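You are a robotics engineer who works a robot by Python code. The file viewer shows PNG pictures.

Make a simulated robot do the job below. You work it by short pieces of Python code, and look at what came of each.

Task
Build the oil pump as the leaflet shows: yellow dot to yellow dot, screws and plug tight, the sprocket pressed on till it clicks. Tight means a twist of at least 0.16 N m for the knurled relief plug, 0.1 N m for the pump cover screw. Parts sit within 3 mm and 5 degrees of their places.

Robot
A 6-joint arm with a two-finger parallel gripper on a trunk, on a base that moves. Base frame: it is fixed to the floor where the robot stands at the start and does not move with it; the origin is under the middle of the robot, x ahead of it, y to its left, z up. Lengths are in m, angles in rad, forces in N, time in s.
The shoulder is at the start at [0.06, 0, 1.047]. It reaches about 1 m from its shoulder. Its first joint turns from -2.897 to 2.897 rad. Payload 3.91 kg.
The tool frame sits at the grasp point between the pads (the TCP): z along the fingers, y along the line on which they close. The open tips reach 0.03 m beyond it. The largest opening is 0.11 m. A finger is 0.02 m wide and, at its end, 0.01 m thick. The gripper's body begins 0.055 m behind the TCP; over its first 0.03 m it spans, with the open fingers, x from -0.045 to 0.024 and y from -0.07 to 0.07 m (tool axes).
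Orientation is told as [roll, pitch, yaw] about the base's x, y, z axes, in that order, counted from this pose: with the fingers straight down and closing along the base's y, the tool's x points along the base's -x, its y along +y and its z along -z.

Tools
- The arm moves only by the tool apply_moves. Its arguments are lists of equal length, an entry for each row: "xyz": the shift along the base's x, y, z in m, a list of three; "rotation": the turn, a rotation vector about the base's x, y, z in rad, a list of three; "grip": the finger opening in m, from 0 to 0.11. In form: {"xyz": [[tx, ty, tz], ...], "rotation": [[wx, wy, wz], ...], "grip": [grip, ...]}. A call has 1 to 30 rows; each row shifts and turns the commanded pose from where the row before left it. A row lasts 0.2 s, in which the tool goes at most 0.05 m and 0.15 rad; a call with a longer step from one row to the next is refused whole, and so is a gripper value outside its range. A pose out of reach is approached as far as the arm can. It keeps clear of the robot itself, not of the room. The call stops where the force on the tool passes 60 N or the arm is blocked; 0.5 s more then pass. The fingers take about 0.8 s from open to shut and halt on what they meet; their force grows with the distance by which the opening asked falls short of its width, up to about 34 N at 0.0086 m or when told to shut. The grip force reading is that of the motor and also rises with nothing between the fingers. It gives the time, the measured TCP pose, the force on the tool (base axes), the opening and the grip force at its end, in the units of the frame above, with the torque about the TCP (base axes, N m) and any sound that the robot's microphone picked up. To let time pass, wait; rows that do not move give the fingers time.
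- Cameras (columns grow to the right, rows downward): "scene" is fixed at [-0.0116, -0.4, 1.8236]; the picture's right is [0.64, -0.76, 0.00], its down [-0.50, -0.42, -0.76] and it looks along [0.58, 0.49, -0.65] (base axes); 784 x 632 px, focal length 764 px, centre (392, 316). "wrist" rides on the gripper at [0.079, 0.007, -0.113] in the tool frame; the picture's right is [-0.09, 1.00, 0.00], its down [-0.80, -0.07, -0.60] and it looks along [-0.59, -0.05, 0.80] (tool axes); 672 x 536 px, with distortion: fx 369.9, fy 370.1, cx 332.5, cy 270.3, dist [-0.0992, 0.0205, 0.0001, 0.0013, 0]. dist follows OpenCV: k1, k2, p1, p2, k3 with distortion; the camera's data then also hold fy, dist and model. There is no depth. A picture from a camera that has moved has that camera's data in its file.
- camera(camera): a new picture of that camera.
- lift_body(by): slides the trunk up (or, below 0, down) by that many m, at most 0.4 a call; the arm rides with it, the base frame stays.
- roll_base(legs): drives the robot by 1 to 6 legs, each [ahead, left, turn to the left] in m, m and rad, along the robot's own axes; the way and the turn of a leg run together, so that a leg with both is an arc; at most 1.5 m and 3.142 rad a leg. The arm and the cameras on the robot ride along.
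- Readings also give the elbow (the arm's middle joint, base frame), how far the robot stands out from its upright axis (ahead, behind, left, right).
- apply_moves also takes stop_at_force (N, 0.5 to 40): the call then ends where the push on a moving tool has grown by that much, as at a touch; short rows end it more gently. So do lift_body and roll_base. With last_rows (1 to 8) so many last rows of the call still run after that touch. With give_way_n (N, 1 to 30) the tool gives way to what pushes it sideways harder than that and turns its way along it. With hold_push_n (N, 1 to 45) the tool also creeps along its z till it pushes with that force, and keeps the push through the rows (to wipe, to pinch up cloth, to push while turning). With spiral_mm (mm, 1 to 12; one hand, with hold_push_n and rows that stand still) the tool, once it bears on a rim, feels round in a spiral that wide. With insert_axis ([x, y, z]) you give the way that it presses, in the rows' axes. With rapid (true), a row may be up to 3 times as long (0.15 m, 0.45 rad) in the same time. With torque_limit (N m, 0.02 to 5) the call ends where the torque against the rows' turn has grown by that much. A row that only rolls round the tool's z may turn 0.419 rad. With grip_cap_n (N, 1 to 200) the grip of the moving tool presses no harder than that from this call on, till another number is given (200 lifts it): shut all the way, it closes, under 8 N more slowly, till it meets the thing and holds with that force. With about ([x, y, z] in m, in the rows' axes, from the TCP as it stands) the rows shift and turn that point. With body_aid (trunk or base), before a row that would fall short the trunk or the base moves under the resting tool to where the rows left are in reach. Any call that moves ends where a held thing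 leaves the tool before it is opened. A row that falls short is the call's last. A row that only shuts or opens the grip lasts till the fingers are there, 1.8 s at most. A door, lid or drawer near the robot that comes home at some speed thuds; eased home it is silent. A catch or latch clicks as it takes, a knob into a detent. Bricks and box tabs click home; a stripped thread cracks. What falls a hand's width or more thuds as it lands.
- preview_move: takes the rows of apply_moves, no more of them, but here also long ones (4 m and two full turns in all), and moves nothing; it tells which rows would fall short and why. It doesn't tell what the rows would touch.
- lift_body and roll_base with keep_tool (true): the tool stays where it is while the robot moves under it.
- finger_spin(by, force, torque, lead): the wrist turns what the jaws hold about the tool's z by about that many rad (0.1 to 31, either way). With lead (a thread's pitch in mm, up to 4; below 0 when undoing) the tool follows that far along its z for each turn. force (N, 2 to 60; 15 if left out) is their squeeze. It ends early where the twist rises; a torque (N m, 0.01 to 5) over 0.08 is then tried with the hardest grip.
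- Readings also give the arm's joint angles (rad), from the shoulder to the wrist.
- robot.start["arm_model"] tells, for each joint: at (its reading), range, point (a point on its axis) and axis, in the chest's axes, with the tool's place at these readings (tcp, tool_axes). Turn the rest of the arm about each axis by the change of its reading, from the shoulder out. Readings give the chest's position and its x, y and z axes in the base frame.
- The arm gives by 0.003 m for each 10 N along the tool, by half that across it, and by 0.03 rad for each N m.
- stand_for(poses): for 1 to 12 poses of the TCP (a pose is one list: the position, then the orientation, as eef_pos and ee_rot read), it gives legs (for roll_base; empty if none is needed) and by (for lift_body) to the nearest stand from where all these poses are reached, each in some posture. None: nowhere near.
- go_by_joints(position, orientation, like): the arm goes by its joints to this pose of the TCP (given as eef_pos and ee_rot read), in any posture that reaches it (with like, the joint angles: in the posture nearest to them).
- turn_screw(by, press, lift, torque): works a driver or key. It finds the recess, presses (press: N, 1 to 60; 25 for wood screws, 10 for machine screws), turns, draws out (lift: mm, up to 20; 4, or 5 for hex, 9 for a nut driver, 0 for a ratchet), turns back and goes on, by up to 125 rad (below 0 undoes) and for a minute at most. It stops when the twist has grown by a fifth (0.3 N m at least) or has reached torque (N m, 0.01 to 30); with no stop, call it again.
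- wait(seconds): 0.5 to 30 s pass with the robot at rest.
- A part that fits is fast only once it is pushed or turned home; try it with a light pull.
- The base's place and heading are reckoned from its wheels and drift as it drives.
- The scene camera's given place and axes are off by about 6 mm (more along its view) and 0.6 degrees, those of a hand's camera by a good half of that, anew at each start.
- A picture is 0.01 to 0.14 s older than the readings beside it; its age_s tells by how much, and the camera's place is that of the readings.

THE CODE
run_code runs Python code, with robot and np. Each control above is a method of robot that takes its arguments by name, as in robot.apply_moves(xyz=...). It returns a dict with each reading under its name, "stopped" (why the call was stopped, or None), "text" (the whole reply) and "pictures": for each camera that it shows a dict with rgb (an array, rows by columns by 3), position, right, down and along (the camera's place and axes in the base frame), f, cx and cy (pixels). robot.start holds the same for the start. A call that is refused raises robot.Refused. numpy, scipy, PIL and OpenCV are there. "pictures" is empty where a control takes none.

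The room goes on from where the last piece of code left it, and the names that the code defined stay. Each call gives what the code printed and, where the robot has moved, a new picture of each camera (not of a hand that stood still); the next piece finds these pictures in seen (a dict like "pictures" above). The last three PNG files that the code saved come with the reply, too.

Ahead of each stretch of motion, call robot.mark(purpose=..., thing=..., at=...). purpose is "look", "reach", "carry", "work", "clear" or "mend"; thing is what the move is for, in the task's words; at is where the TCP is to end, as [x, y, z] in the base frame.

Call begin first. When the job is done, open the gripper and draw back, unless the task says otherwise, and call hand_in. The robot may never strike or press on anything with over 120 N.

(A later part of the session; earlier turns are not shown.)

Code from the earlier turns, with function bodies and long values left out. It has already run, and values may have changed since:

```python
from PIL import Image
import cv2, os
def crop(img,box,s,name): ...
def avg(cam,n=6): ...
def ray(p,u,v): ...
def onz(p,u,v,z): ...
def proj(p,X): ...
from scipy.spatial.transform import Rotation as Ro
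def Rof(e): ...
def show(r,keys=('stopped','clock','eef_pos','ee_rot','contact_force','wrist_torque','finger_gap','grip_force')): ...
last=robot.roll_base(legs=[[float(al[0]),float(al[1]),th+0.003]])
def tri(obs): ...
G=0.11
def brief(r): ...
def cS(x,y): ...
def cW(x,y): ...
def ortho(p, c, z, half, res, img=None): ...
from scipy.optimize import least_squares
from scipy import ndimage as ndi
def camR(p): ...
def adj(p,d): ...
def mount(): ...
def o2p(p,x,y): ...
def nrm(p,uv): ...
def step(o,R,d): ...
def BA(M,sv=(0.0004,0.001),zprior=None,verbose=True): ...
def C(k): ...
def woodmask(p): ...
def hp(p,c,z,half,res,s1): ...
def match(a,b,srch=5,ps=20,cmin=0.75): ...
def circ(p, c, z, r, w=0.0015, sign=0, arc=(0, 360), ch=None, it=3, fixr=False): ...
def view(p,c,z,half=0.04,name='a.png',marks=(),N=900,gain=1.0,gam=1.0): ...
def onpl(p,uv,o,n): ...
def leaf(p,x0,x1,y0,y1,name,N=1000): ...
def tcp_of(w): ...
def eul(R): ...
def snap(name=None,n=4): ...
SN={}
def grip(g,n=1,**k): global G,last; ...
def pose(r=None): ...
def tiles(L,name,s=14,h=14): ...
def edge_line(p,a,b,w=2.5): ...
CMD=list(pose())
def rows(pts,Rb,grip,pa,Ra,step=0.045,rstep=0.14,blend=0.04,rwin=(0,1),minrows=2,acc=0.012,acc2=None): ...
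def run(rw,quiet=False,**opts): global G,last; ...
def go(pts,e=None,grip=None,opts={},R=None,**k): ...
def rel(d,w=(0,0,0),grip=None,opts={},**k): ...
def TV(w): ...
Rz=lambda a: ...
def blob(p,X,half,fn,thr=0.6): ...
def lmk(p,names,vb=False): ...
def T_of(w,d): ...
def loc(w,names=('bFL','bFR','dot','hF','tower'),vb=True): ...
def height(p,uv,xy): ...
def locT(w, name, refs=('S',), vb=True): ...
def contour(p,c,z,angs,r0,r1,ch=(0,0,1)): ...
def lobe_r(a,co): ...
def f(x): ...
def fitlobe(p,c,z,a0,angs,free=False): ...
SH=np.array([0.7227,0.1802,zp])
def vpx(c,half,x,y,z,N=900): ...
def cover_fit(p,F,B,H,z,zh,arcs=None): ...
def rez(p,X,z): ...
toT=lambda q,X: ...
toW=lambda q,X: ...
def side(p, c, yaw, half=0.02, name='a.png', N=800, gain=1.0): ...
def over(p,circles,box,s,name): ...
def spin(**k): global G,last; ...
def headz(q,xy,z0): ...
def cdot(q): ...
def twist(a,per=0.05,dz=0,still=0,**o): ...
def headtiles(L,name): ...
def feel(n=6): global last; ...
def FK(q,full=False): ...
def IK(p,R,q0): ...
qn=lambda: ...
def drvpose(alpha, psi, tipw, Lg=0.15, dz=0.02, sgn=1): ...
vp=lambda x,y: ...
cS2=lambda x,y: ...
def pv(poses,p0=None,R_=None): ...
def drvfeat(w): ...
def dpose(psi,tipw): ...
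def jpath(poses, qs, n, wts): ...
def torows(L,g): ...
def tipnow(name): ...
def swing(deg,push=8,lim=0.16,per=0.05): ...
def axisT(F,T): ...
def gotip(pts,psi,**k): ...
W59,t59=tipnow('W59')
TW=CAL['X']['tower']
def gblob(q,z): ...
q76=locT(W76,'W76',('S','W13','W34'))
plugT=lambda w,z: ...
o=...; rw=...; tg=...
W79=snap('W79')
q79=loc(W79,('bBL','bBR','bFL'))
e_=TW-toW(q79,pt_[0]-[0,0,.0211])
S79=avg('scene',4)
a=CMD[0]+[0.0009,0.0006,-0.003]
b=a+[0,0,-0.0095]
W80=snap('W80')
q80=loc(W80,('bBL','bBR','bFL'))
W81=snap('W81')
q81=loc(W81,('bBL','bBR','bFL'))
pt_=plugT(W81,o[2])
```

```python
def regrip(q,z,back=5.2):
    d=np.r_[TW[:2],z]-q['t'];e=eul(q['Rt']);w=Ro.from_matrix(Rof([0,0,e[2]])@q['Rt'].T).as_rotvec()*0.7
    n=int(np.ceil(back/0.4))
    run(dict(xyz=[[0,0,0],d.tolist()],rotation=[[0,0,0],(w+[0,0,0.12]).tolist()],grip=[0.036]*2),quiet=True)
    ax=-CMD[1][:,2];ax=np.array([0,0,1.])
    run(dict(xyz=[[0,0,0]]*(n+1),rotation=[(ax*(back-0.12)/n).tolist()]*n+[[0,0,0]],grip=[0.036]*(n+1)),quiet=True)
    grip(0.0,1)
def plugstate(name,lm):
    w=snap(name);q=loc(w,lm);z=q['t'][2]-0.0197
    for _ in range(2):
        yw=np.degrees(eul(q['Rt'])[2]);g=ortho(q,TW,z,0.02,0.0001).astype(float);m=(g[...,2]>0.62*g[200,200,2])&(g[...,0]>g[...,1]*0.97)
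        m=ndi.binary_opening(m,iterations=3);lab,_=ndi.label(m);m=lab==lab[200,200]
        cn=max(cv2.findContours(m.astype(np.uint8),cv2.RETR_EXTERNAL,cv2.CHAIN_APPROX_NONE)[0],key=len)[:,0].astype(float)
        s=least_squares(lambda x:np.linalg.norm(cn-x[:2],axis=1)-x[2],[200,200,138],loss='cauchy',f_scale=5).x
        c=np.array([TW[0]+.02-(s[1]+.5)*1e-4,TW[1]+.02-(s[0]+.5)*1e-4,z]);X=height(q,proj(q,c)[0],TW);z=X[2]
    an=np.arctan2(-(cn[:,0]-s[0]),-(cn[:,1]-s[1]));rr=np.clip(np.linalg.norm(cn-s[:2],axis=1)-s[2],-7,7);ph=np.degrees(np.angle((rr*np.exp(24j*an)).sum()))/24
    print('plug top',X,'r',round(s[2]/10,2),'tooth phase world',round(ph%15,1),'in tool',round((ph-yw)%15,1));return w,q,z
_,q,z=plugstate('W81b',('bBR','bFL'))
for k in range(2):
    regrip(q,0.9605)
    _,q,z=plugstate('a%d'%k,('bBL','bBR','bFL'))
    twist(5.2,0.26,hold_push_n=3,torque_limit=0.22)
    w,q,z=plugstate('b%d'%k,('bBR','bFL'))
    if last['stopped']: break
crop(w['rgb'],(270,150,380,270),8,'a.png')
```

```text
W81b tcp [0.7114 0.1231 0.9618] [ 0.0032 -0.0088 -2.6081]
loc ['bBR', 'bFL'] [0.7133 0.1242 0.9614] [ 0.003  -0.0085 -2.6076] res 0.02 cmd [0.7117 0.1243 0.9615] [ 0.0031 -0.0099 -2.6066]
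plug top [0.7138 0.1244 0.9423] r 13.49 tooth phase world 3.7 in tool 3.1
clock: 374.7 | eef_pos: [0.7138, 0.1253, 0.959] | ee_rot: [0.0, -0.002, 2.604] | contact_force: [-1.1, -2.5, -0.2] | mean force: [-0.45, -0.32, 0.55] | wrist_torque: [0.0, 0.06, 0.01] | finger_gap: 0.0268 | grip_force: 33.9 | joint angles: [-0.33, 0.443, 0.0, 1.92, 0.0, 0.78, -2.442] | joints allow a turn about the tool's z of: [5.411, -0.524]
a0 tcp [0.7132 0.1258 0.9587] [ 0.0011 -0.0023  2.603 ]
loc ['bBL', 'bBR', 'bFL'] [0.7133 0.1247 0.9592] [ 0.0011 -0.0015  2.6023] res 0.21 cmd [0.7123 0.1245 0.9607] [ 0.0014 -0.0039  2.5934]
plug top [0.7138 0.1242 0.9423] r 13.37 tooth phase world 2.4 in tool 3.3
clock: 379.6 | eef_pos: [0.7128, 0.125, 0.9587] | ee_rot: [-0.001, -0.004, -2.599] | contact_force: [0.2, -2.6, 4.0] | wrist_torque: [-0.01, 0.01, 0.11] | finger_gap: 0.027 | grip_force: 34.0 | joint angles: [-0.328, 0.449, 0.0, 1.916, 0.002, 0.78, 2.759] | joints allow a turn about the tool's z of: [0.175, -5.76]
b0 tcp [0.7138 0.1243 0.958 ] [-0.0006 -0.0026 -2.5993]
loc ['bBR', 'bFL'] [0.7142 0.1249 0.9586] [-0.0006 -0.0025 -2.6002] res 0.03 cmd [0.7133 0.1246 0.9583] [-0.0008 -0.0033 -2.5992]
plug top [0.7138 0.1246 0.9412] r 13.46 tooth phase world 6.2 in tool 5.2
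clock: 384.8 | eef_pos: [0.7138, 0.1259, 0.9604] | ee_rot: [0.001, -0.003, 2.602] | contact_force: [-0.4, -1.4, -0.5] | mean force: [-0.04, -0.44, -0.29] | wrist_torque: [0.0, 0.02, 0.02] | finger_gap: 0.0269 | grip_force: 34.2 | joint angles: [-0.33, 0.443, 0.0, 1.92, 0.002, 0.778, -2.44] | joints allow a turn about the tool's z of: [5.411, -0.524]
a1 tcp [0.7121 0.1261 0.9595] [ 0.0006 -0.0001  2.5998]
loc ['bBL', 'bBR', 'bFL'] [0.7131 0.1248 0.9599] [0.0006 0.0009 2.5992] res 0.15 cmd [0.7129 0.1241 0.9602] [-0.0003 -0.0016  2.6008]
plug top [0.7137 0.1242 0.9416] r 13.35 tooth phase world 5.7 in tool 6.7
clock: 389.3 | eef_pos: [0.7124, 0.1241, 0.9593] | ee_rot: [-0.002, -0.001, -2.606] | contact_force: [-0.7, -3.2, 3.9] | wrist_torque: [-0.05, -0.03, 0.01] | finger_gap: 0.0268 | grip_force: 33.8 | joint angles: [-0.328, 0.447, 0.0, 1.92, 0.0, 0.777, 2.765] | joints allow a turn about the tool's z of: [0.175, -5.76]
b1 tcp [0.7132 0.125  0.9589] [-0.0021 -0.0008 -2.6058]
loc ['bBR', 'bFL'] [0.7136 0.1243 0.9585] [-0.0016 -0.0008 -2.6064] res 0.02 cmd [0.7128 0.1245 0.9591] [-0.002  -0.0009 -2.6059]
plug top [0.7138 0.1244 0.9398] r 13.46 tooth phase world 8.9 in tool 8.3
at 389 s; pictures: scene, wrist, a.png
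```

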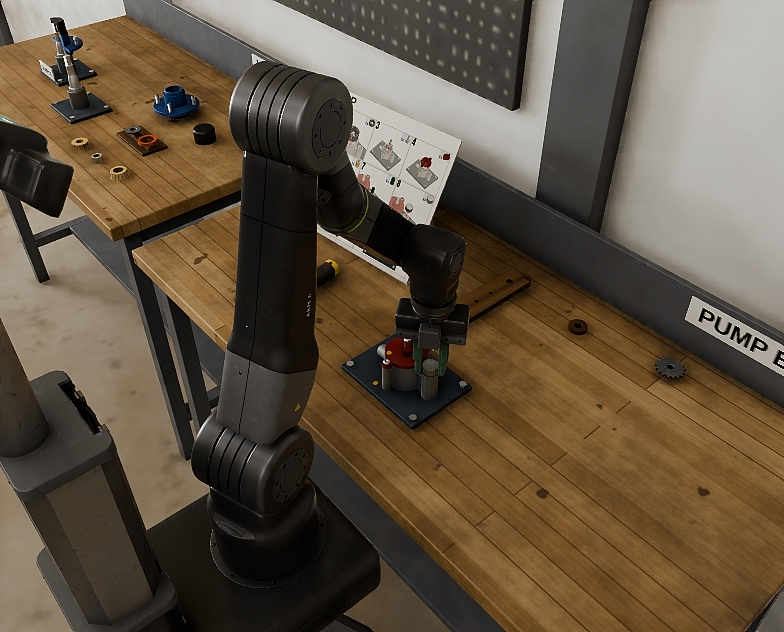

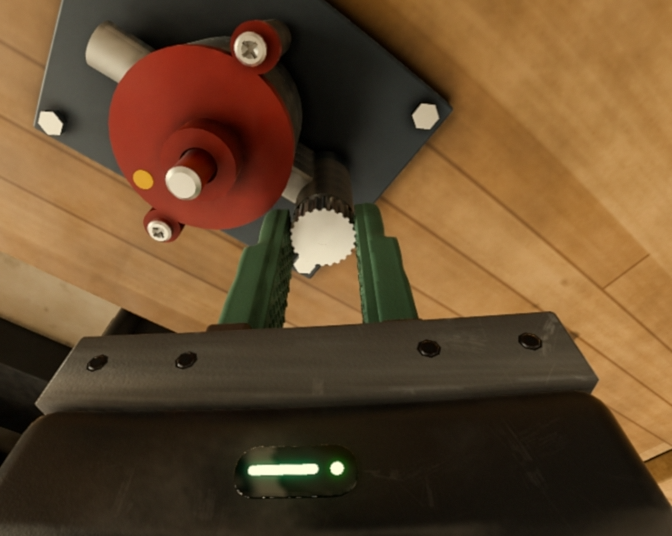

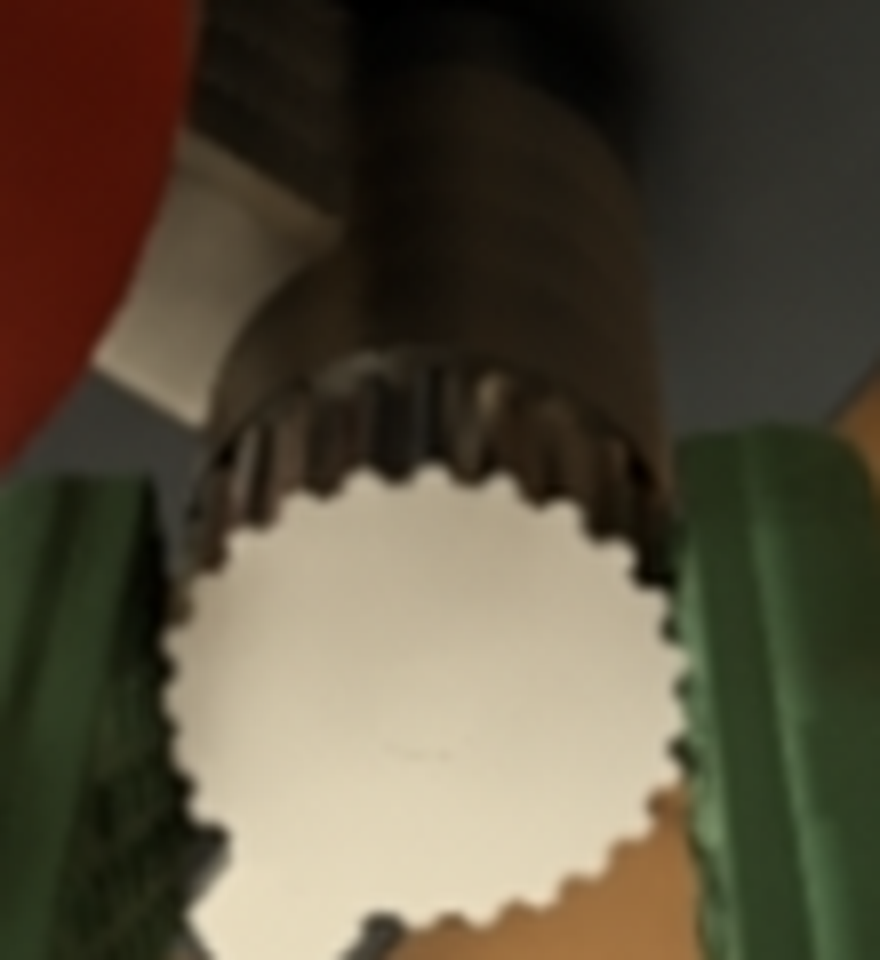

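```python
for k in range(2,4):
    regrip(q,0.9620)
    _,q,z=plugstate('a%d'%k,('bBL','bBR','bFL'))
    twist(5.2,0.22,hold_push_n=2.5,torque_limit=0.22)
    w,q,z=plugstate('b%d'%k,('bBR','bFL','bBL','bFR','dot'))
    if last['stopped'] or last['wrist_torque'][2]>0.1: break
crop(w['rgb'],(270,150,380,270),8,'a.png')
```

```text
clock: 394.4 | eef_pos: [0.7127, 0.1251, 0.9611] | ee_rot: [-0.001, 0.003, 2.598] | contact_force: [-2.4, -1.7, 0.2] | mean force: [-0.7, -1.79, 0.1] | wrist_torque: [-0.05, 0.04, 0.03] | finger_gap: 0.0268 | grip_force: 33.9 | joint angles: [-0.33, 0.44, 0.0, 1.92, -0.002, 0.778, -2.436] | joints allow a turn about the tool's z of: [5.411, -0.524]
a2 tcp [0.7136 0.1256 0.962 ] [-0.0024  0.0024  2.5995]
loc ['bBL', 'bBR', 'bFL'] [0.7138 0.1242 0.961 ] [-0.002   0.0038  2.5985] res 0.15 cmd [0.7131 0.1246 0.9626] [-0.0009 -0.0004  2.5941]
plug top [0.7137 0.1241 0.9399] r 13.39 tooth phase world 7.9 in tool 9.0
clock: 399.7 | eef_pos: [0.7134, 0.1246, 0.9589] | ee_rot: [-0.001, 0.0, -2.603] | contact_force: [0.3, -4.5, 1.0] | wrist_torque: [-0.01, -0.02, 0.02] | finger_gap: 0.0268 | grip_force: 33.8 | joint angles: [-0.328, 0.443, 0.0, 1.92, 0.0, 0.778, 2.765] | joints allow a turn about the tool's z of: [0.175, -5.76]
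b2 tcp [0.7133 0.1256 0.9596] [-0.0006  0.0004 -2.6062]
loc ['bBR', 'bFL'] [0.7139 0.1245 0.9597] [-0.0006  0.0004 -2.6052] res 0.03 cmd [0.7133 0.1251 0.9593] [-0.0008  0.0002 -2.6046]
plug top [0.7138 0.1245 0.9386] r 13.49 tooth phase world 10.0 in tool 9.3
clock: 404.5 | eef_pos: [0.7136, 0.1248, 0.9626] | ee_rot: [0.001, 0.0, 2.599] | contact_force: [-0.4, -2.2, 1.6] | mean force: [-0.26, -1.08, 0.55] | wrist_torque: [-0.13, 0.07, -0.01] | finger_gap: 0.027 | grip_force: 34.3 | joint angles: [-0.33, 0.44, 0.0, 1.918, -0.005, 0.784, -2.431] | joints allow a turn about the tool's z of: [5.411, -0.524]
a3 tcp [0.7132 0.1253 0.9615] [0.0021 0.0022 2.5979]
loc ['bBL', 'bBR', 'bFL'] [0.7142 0.1241 0.9616] [0.0021 0.0032 2.5968] res 0.15 cmd [0.7133 0.1249 0.9616] [-0.0004 -0.0001  2.5954]
plug top [0.7138 0.1242 0.9387] r 13.4 tooth phase world 9.5 in tool 10.7
clock: 409.2 | eef_pos: [0.7132, 0.1246, 0.9608] | ee_rot: [-0.006, 0.002, -1.615] | contact_force: [-1.8, 0.3, 0.0] | wrist_torque: [0.02, 0.05, -0.22] | finger_gap: 0.027 | grip_force: 34.0 | joint angles: [-0.328, 0.445, 0.0, 1.913, 0.003, 0.787, 1.772] | joints allow a turn about the tool's z of: [1.222, -4.712] | stopped in row 21: the torque grew by the amount asked; the commanded pose is now the measured one
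b3 tcp [0.714  0.1252 0.9605] [-0.0036  0.0017 -1.6149]
loc ['bBR', 'bFR', 'dot'] [0.7138 0.1255 0.9601] [-0.0039  0.0019 -1.6148] res 0.1 cmd [0.7136 0.1249 0.9606] [-0.0048  0.0018 -1.6149]
plug top [0.7133 0.1244 0.9371] r 13.8 tooth phase world 6.7 in tool 9.2
at 409 s; pictures: scene, wrist, a.png
```

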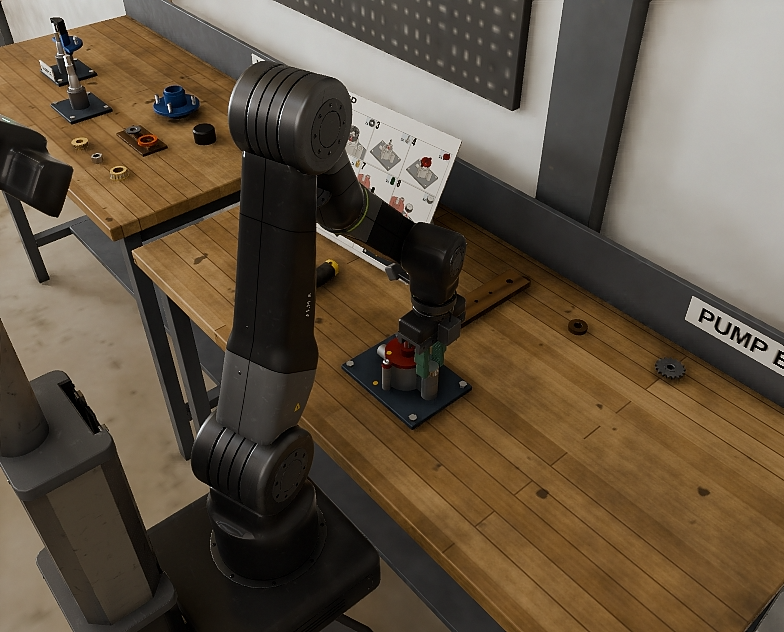

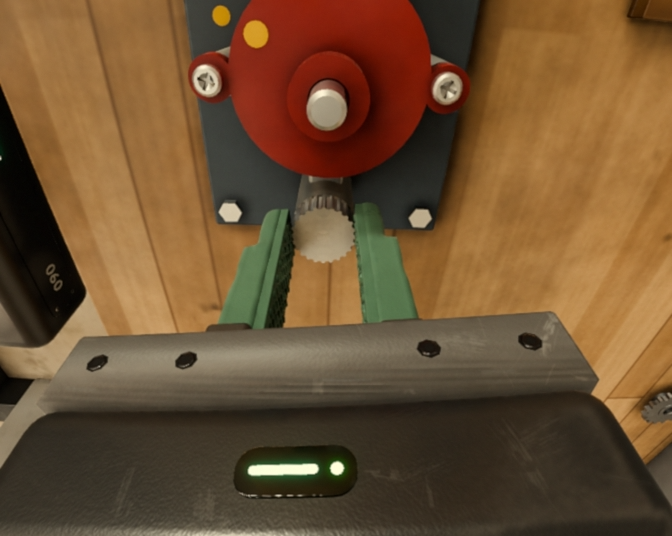

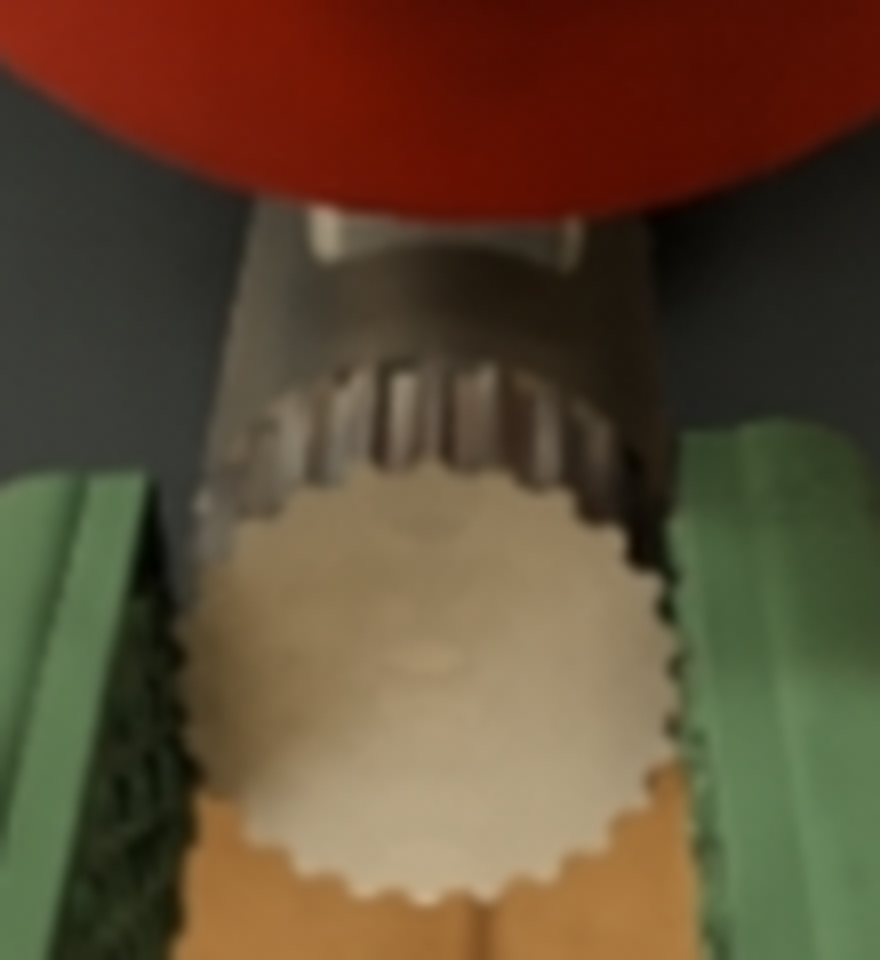

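```python
twist(0.04,0.01,still=1)
F_,T_=feel(3)
w,q,z=plugstate('c0',('bBR','bFR','dot'))
```

```text
clock: 410.2 | eef_pos: [0.7132, 0.1243, 0.9609] | ee_rot: [-0.005, 0.003, -1.64] | contact_force: [-0.5, 1.3, -0.4] | wrist_torque: [0.01, -0.03, 0.23] | finger_gap: 0.027 | grip_force: 34.0 | joint angles: [-0.326, 0.443, 0.0, 1.915, 0.005, 0.787, 1.794] | joints allow a turn about the tool's z of: [1.222, -4.712]
Tz [0.22 0.19 0.19] T [ 0.03 -0.02  0.2 ] F [ 0.1533  1.1433 -0.0867]
c0 tcp [0.7144 0.124  0.9596] [-0.0057  0.0025 -1.6395]
loc ['bBR', 'bFR', 'dot'] [0.7139 0.1252 0.9602] [-0.0058  0.0028 -1.6404] res 0.11 cmd [0.7136 0.1249 0.9606] [-0.0048  0.0018 -1.6549]
plug top [0.7125 0.1246 0.9362] r 14.55 tooth phase world 7.1 in tool 11.1
at 412 s; pictures: scene, wrist
```

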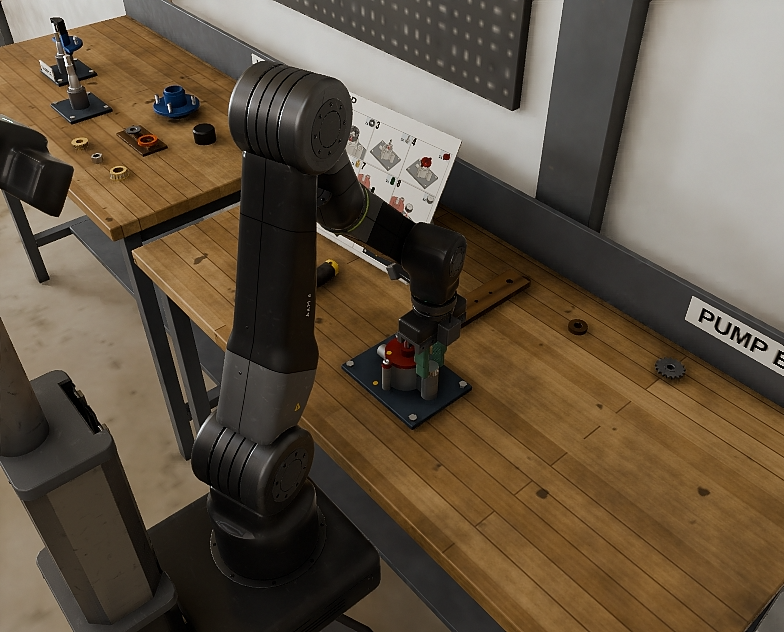

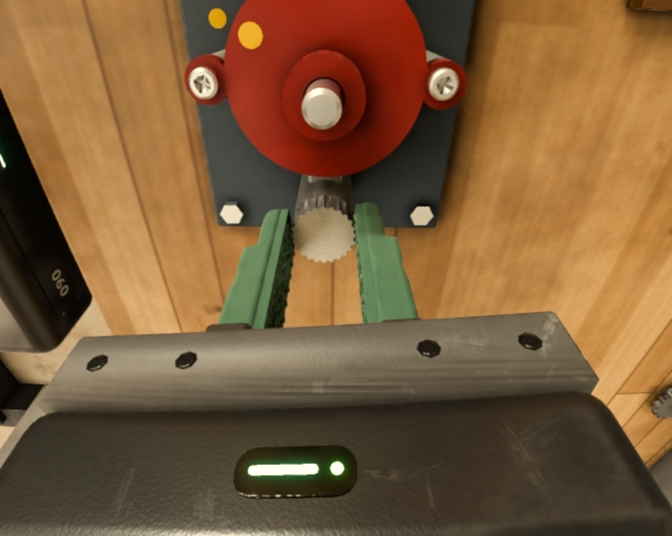

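```python
twist(0.05,0.0125,still=1)
F_,T_=feel(2)
sk=np.array([1.0365,-0.1612,0.8737]);tg=sk+[0,0,0.055]
robot.mark(purpose='clear',thing='knurled relief plug',at=(CMD[0]+[0,0,.03]).tolist())
grip(0.036,1)
W82=snap('W82');q82=loc(W82,('bBR','bFR','dot'));CMD[:]=q82['t'].copy(),q82['Rt'].copy()
rw=rows([CMD[0]+[0,0,0.035],tg+[-0.01,0,0.035],tg],Rof([0,0,-0.3]),lambda f:0.036 if f<0.15 else 0.068,*CMD,blend=[0.018,0.03],acc2=0.006,rwin=(0.04,0.95))
t_=robot.preview_move(**rw)['text'];print(t_)
if 'every row' in t_ and T_[2]>0.17:
    robot.mark(purpose='reach',thing='sprocket',at=tg.tolist())
    run(rw)
    W83=snap('W83');q83=locT(W83,'W83',('S','W76'))
    view(q83,sk,sk[2],0.035,'a.png',gain=1.3)
crop(W59['rgb'][::-1,::-1].copy(),(672-202,536-112,672-152,536-72),18,'b.png')
```

```text
clock: 412.8 | eef_pos: [0.7133, 0.1241, 0.9609] | ee_rot: [-0.01, 0.002, -1.688] | contact_force: [-1.3, -0.3, 0.3] | wrist_torque: [0.03, -0.03, 0.25] | finger_gap: 0.027 | grip_force: 33.9 | joint angles: [-0.326, 0.445, 0.0, 1.911, 0.005, 0.791, 1.843] | joints allow a turn about the tool's z of: [1.047, -4.887]
Tz [0.23 0.27] T [-0.035  0.025  0.25 ] F [-2.185 -0.81  -0.115]
clock: 414.6 | eef_pos: [0.7145, 0.1256, 0.9608] | ee_rot: [-0.009, 0.002, -1.697] | contact_force: [-0.7, -0.4, 1.3] | mean force: [-1.34, -0.32, -0.84] | wrist_torque: [0.02, -0.02, 0.01] | finger_gap: 0.0358 | grip_force: 0.0 | joint angles: [-0.326, 0.445, 0.0, 1.909, 0.005, 0.794, 1.852] | joints allow a turn about the tool's z of: [1.047, -4.887]
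W82 tcp [0.7148 0.1242 0.9618] [-0.0092  0.0015 -1.6969]
loc ['bBR', 'bFR', 'dot'] [0.715  0.1253 0.9609] [-0.0088  0.0017 -1.6979] res 0.08 cmd [0.7136 0.1249 0.9606] [-0.0048  0.0018 -1.7049]
every row is in reach
clock: 418.9 | eef_pos: [1.0339, -0.1606, 0.9285] | ee_rot: [0.003, 0.004, -0.305] | contact_force: [0.5, 0.4, 0.7] | wrist_torque: [0.01, 0.02, -0.05] | finger_gap: 0.0681 | grip_force: 0.0 | joint angles: [0.15, 1.236, 0.0, 0.473, 0.005, 1.433, -0.012] | joints allow a turn about the tool's z of: [2.967, -2.967]
W83 tcp [ 1.0354 -0.1612  0.9295] [ 0.0047  0.0012 -0.308 ]
S W83 15
W76 W83 7
locT [ 0.0001 -0.0011  0.0005  0.0002  0.0007 -0.0004] [ 1.0349 -0.1608  0.9284] [ 0.005   0.0014 -0.3072] cmd [ 1.0365 -0.1612  0.9287] [ 0.   0.  -0.3]
at 419 s; pictures: scene, wrist, a.png, b.png
```

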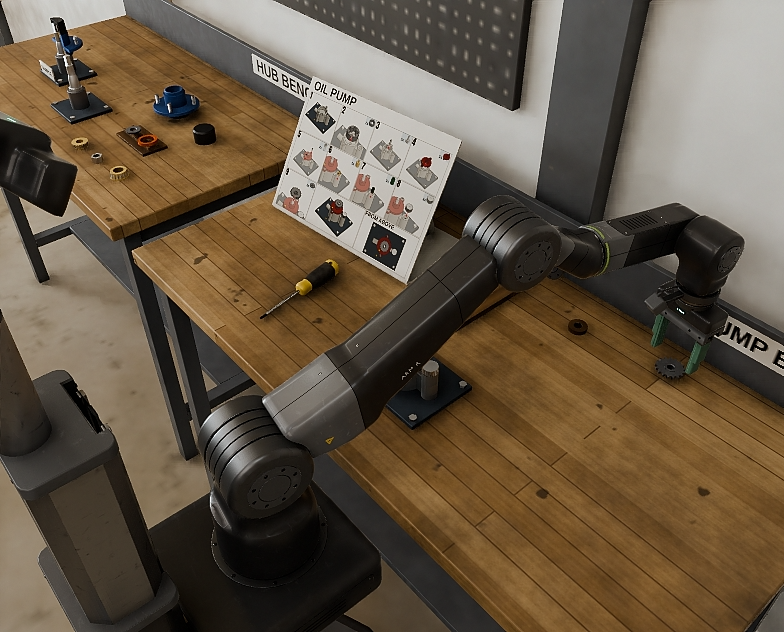

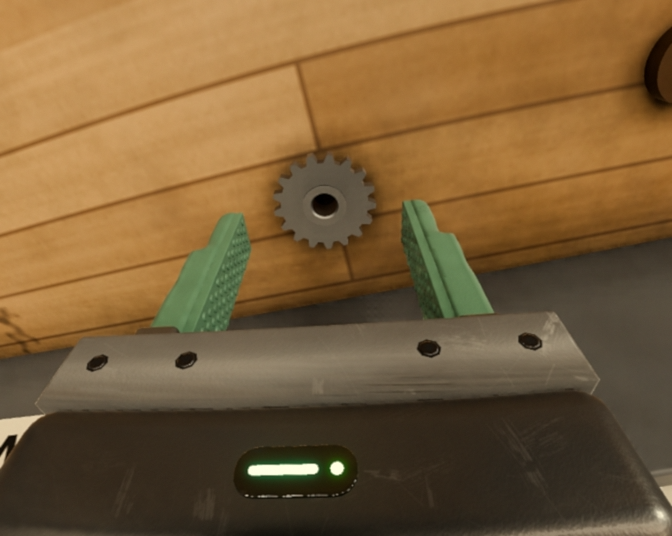

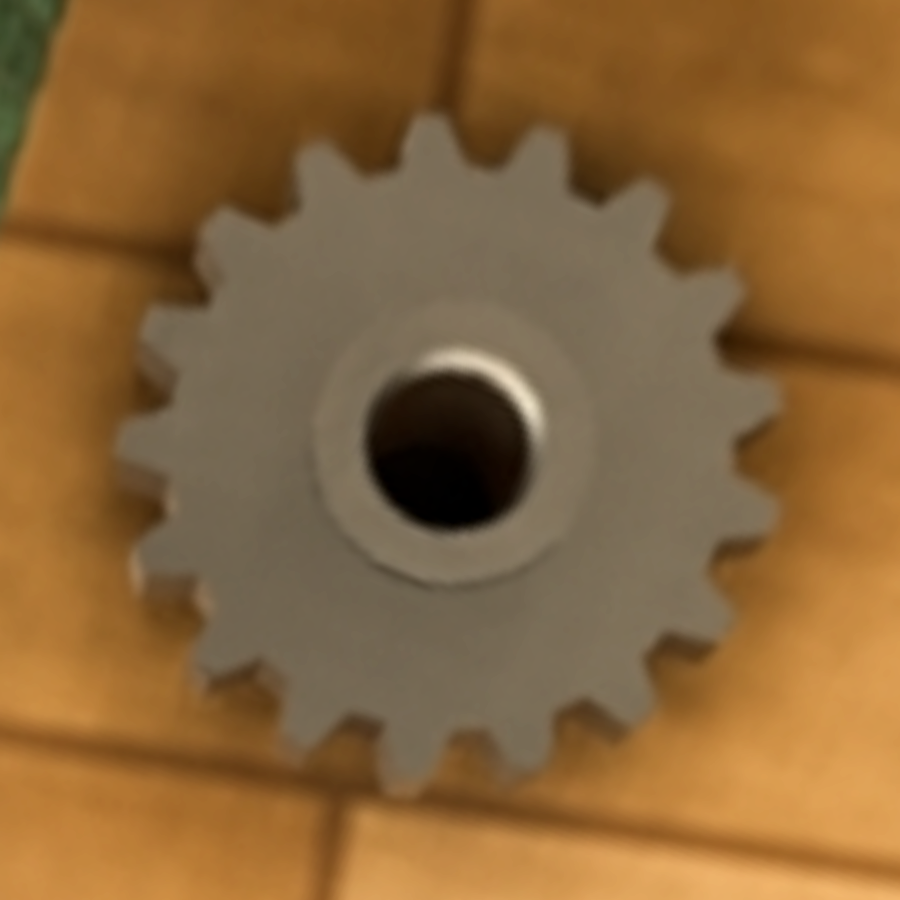

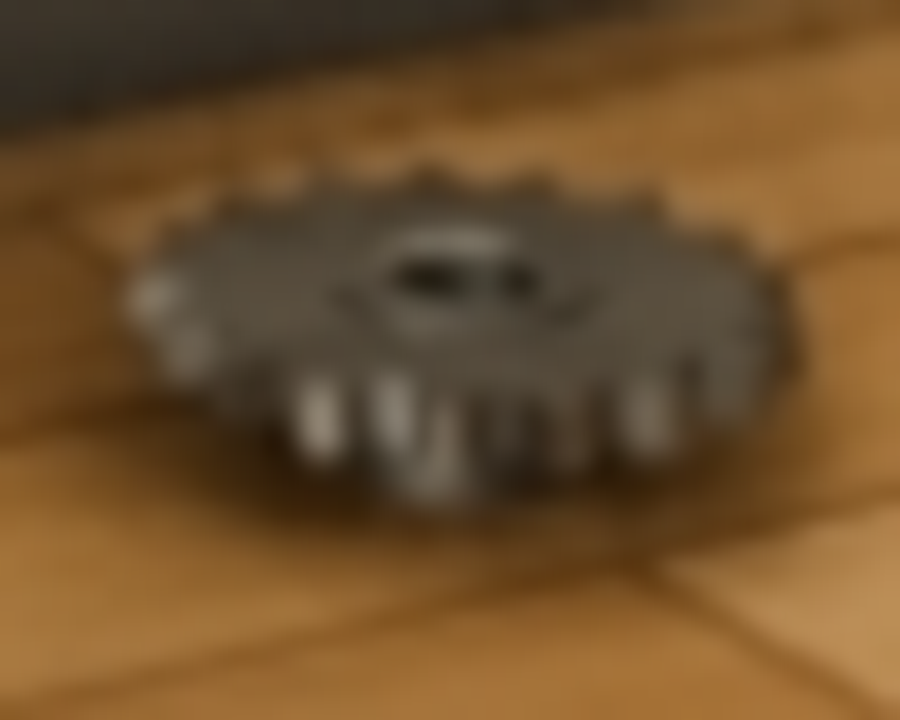

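```python
def skfit(q,c,z):
    res=0.0001;h=0.032;g=ortho(q,c,z,h,res).astype(float);m=(g[...,2]/(g[...,0]+1)>0.55)&(g[...,0]>=g[...,1])
    m=ndi.binary_fill_holes(ndi.binary_opening(m,iterations=3));lab,_=ndi.label(m);m=lab==lab[320,320];i,j=ndi.center_of_mass(m)
    return np.array([c[0]+h-(i+.5)*res,c[1]+h-(j+.5)*res,z]),round(np.sqrt(m.sum()/np.pi)*res,5)
for z in(0.872,0.873,0.874): print(skfit(q83,sk,z),skfit(q76,sk,z),circ(q83,sk,z,.0063,.001,sign=1),circ(q76,sk,z,.0063,.002,sign=1))
sk=skfit(q83,sk,0.873)[0]
CMD[:]=q83['t'].copy(),q83['Rt'].copy()
tg=np.r_[sk[:2]+[0.0003,0],0.8935]
robot.mark(purpose='reach',thing='sprocket',at=tg.tolist())
go([tg],e=[0,0,-0.403],acc=0.005)
W84=snap('W84');q84=locT(W84,'W84',('S','W83'));o=toT(q84,sk);print(o,circ(q84,sk,.873,.0063,.001,sign=1))
```

```text
(array([ 1.0373, -0.1614,  0.872 ]), np.float64(0.02404)) (array([ 1.037 , -0.1603,  0.872 ]), np.float64(0.02479)) (array([ 1.0372, -0.1615,  0.872 ]), 0.00637, 9e-05) (array([ 1.0376, -0.1626,  0.872 ]), 0.00604, 0.0001)
(array([ 1.0369, -0.1612,  0.873 ]), np.float64(0.0239)) (array([ 1.0365, -0.1591,  0.873 ]), np.float64(0.02464)) (array([ 1.0368, -0.1613,  0.873 ]), 0.00633, 9e-05) (array([ 1.0371, -0.1614,  0.873 ]), 0.006, 9e-05)
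(array([ 1.0364, -0.161 ,  0.874 ]), np.float64(0.02376)) (array([ 1.0361, -0.1579,  0.874 ]), np.float64(0.0245)) (array([ 1.0363, -0.1611,  0.874 ]), 0.0063, 9e-05) (array([ 1.0366, -0.1602,  0.874 ]), 0.00597, 0.0001)
clock: 420.8 | eef_pos: [1.0385, -0.1612, 0.8929] | ee_rot: [0.001, 0.0, -0.397] | contact_force: [-0.7, -0.2, 1.3] | wrist_torque: [0.03, 0.02, -0.02] | finger_gap: 0.0681 | grip_force: 0.1 | joint angles: [0.148, 1.283, 0.0, 0.478, 0.0, 1.379, 0.08] | joints allow a turn about the tool's z of: [2.793, -2.967]
W84 tcp [ 1.0389 -0.1626  0.8932] [-0.0011  0.0001 -0.3977]
S W84 14
W83 W84 13
locT [ 0.0008 -0.0009  0.0001 -0.0001  0.0007 -0.    ] [ 1.0387 -0.1615  0.8926] [-0.0006 -0.     -0.3973] cmd [ 1.0372 -0.1612  0.8935] [ 0.     0.    -0.403]
[-0.0018 -0.0004 -0.0196] (array([ 1.0368, -0.1614,  0.873 ]), 0.00631, 6e-05)
at 421 s; pictures: scene, wrist
```

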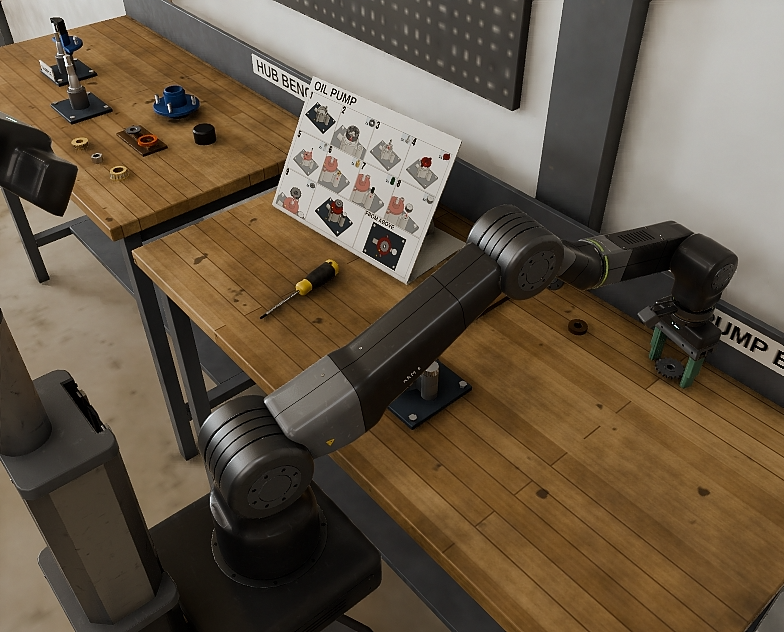

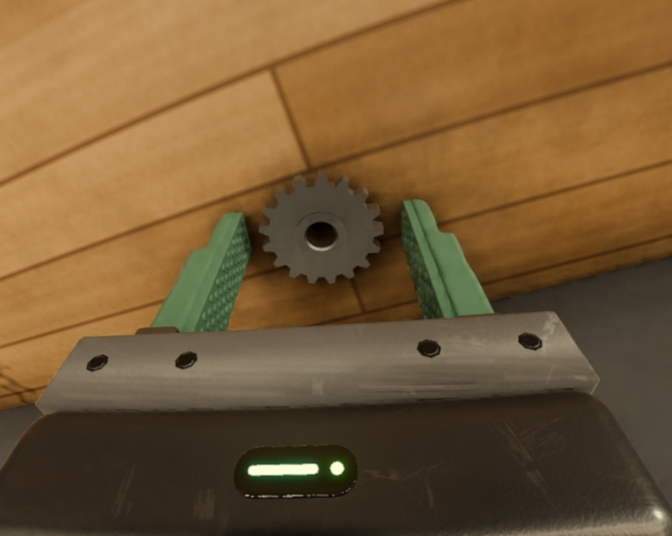

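```python
ob=[]
for nm,lm in(('W82',('bBR','bFR','dot')),('b2',('bBR','bFL')),('W75',('bFL','bFR','dot')),('a3',('bBL','bBR','bFL'))):
    q=loc(SN[nm],lm,False);ob.append(view(q,SH,0.9595,0.009,None,[(SH,.0045),(SH,.006)],N=300))
Image.fromarray(np.hstack(ob)).save('c.png')
grip(0.0,2)
W85=snap('W85');q85=locT(W85,'W85',('W83','W84'));zs=0.873-q85['t'][2]
skT=lambda w:circ(TV(w),[-0.0018,0],zs,.0063,.0015,sign=1)
o=skT(W85);print(o);o=o[0]
if 0.048<last['finger_gap']<0.054:
    yaw=-0.34
    tg=np.r_[(SH-Rz(yaw)@o)[:2],0.9595+0.005+0.0144-zs]
    robot.mark(purpose='carry',thing='sprocket',at=tg.tolist())
    go([CMD[0]+[0,0,0.04],tg+[0.04,-0.04,0.013],tg+[0,0,0.013],tg],e=[0,0,yaw],blend=[0.03,0.04,0.011],acc=0.004,step=0.032,rwin=(0.05,0.9))
    W86=snap('W86');q86=loc(W86,('bFL','bFR','dot','bBL'));o2=skT(W86);print(o2)
    print(np.r_[SH[:2],0.9595]-toW(q86,o2[0]-[0,0,.0144]))
    Image.fromarray(np.hstack([view(TV(w),o,zs,0.032,None,[(o,.0262)],N=600,gam=.8) for w in(W85,W86)])).save('a.png')
```

```text
clock: 422.1 | eef_pos: [1.0383, -0.1617, 0.8934] | ee_rot: [0.0, 0.006, -0.395] | contact_force: [-0.3, -0.1, 0.1] | mean force: [-0.17, 0.05, 0.21] | wrist_torque: [-0.02, 0.01, 0.01] | finger_gap: 0.0511 | grip_force: 34.2 | joint angles: [0.148, 1.286, 0.0, 0.469, 0.0, 1.389, 0.08] | joints allow a turn about the tool's z of: [2.793, -2.967]
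W85 tcp [ 1.0384 -0.1625  0.8947] [ 0.      0.0057 -0.399 ]
W83 W85 14
W84 W85 14
locT [ 0.0003 -0.001   0.001   0.0002  0.0003 -0.0014] [ 1.0384 -0.1621  0.8933] [-0.0006  0.0059 -0.3977] cmd [ 1.0372 -0.1612  0.8935] [ 0.     0.    -0.403]
(array([-0.0016, -0.    , -0.0203]), 0.00631, 6e-05)
clock: 428.1 | eef_pos: [0.7248, 0.1806, 1.0006] | ee_rot: [-0.001, 0.003, -0.334] | contact_force: [0.0, 1.3, -0.5] | wrist_torque: [0.0, 0.02, -0.01] | finger_gap: 0.0511 | grip_force: 33.5 | joint angles: [-0.466, 0.387, 0.0, 1.836, 0.002, 0.92, 0.632] | joints allow a turn about the tool's z of: [2.269, -3.491]
W86 tcp [0.7264 0.1785 0.9995] [-0.0006  0.0007 -0.3379]
loc ['bFL', 'bFR', 'dot', 'bBL'] [0.7249 0.1795 0.9997] [-0.0001  0.0009 -0.3362] res 0.05 cmd [0.7242 0.1797 0.9992] [ 0.    0.   -0.34]
(array([-0.0017, -0.    , -0.0203]), 0.00635, 7e-05)
[-0.0006  0.0002 -0.0055]
at 428 s; pictures: scene, wrist, c.png, a.png
```

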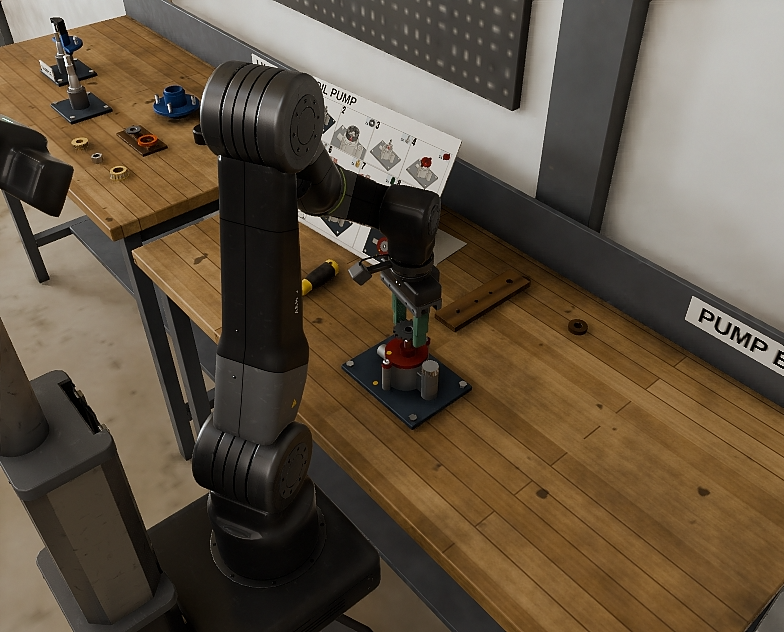

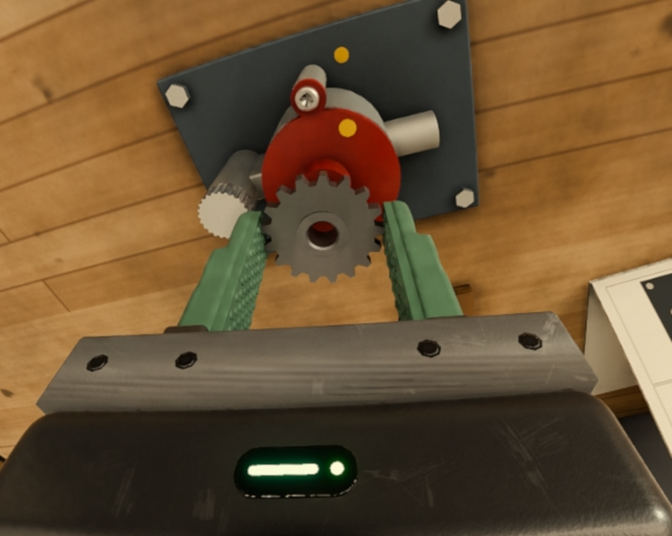

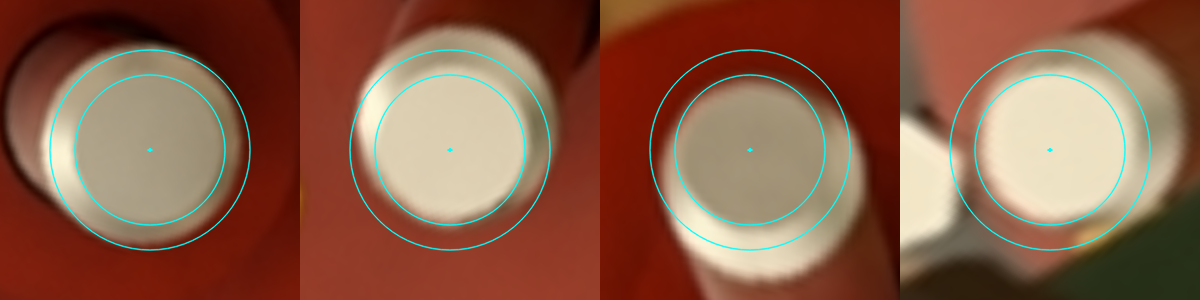

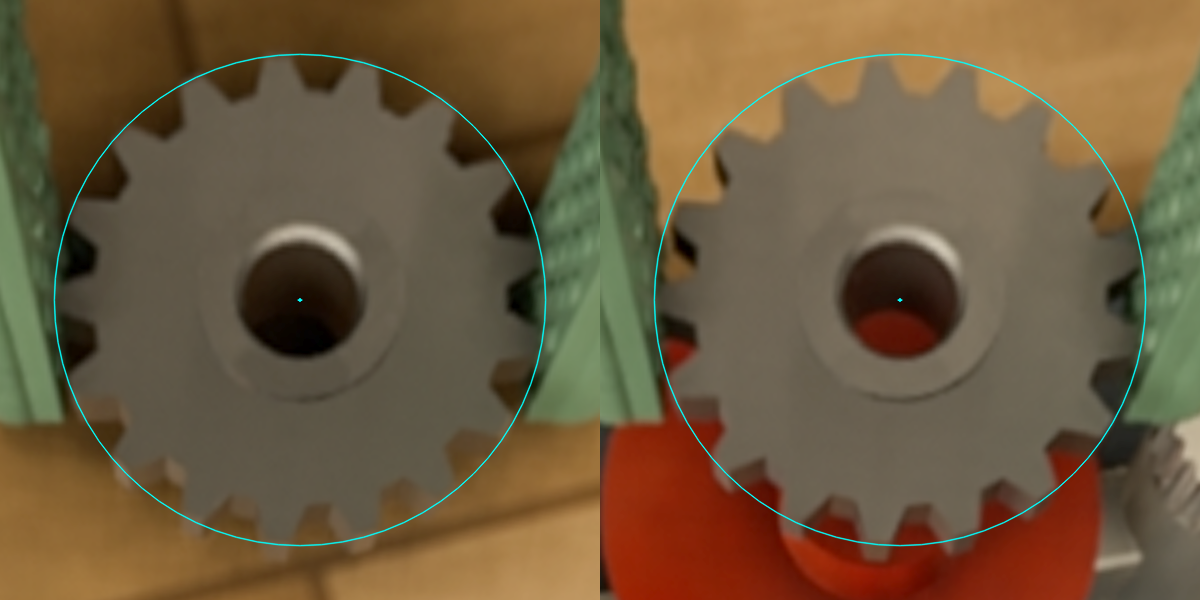

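```python
print(CMD[0],G)
w=snap('w_pre.png')
print(last['text'] if isinstance(last,dict) else last)
```

```text
[0.7242 0.1797 0.9992] 0.0
w_pre.png tcp [0.7264 0.1785 0.9995] [-0.0006  0.0007 -0.3379]
clock: 428.1
eef_pos: [0.7248, 0.1806, 1.0006]
ee_rot: [-0.001, 0.003, -0.334]
contact_force: [0.0, 1.3, -0.5]
wrist_torque: [0.0, 0.02, -0.01]
finger_gap: 0.0511
grip_force: 33.5
joint angles: [-0.466, 0.387, 0.0, 1.836, 0.002, 0.92, 0.632]
elbow: [0.4632, 0.1675, 1.4632]
joints allow a turn about the tool's z of: [2.269, -3.491]
trunk travel left (down, up): [-0.462, 0.078]
robot x, y, heading: [0.2958, 0.1432, -0.165]
stands out: [0.47, 0.28, 0.28, 0.28]
chest position: [0.2911, 0.1418, 1.0461]
chest axes: [[0.986, -0.1667, -0.0007], [0.1667, 0.986, -0.0005], [0.0007, 0.0004, 1.0]]
at 428 s; pictures: none, as the robot has not moved
```

```python
from PIL import Image
s=avg('scene',4)
Image.fromarray(np.clip(w['rgb'],0,255).astype(np.uint8)).resize((1344,1072),Image.BICUBIC).save('a.png')
Image.fromarray(np.clip(s['rgb'],0,255).astype(np.uint8)).resize((1568,1264),Image.BICUBIC).save('b.png')
```

```text
at 428 s; pictures: a.png, b.png
```

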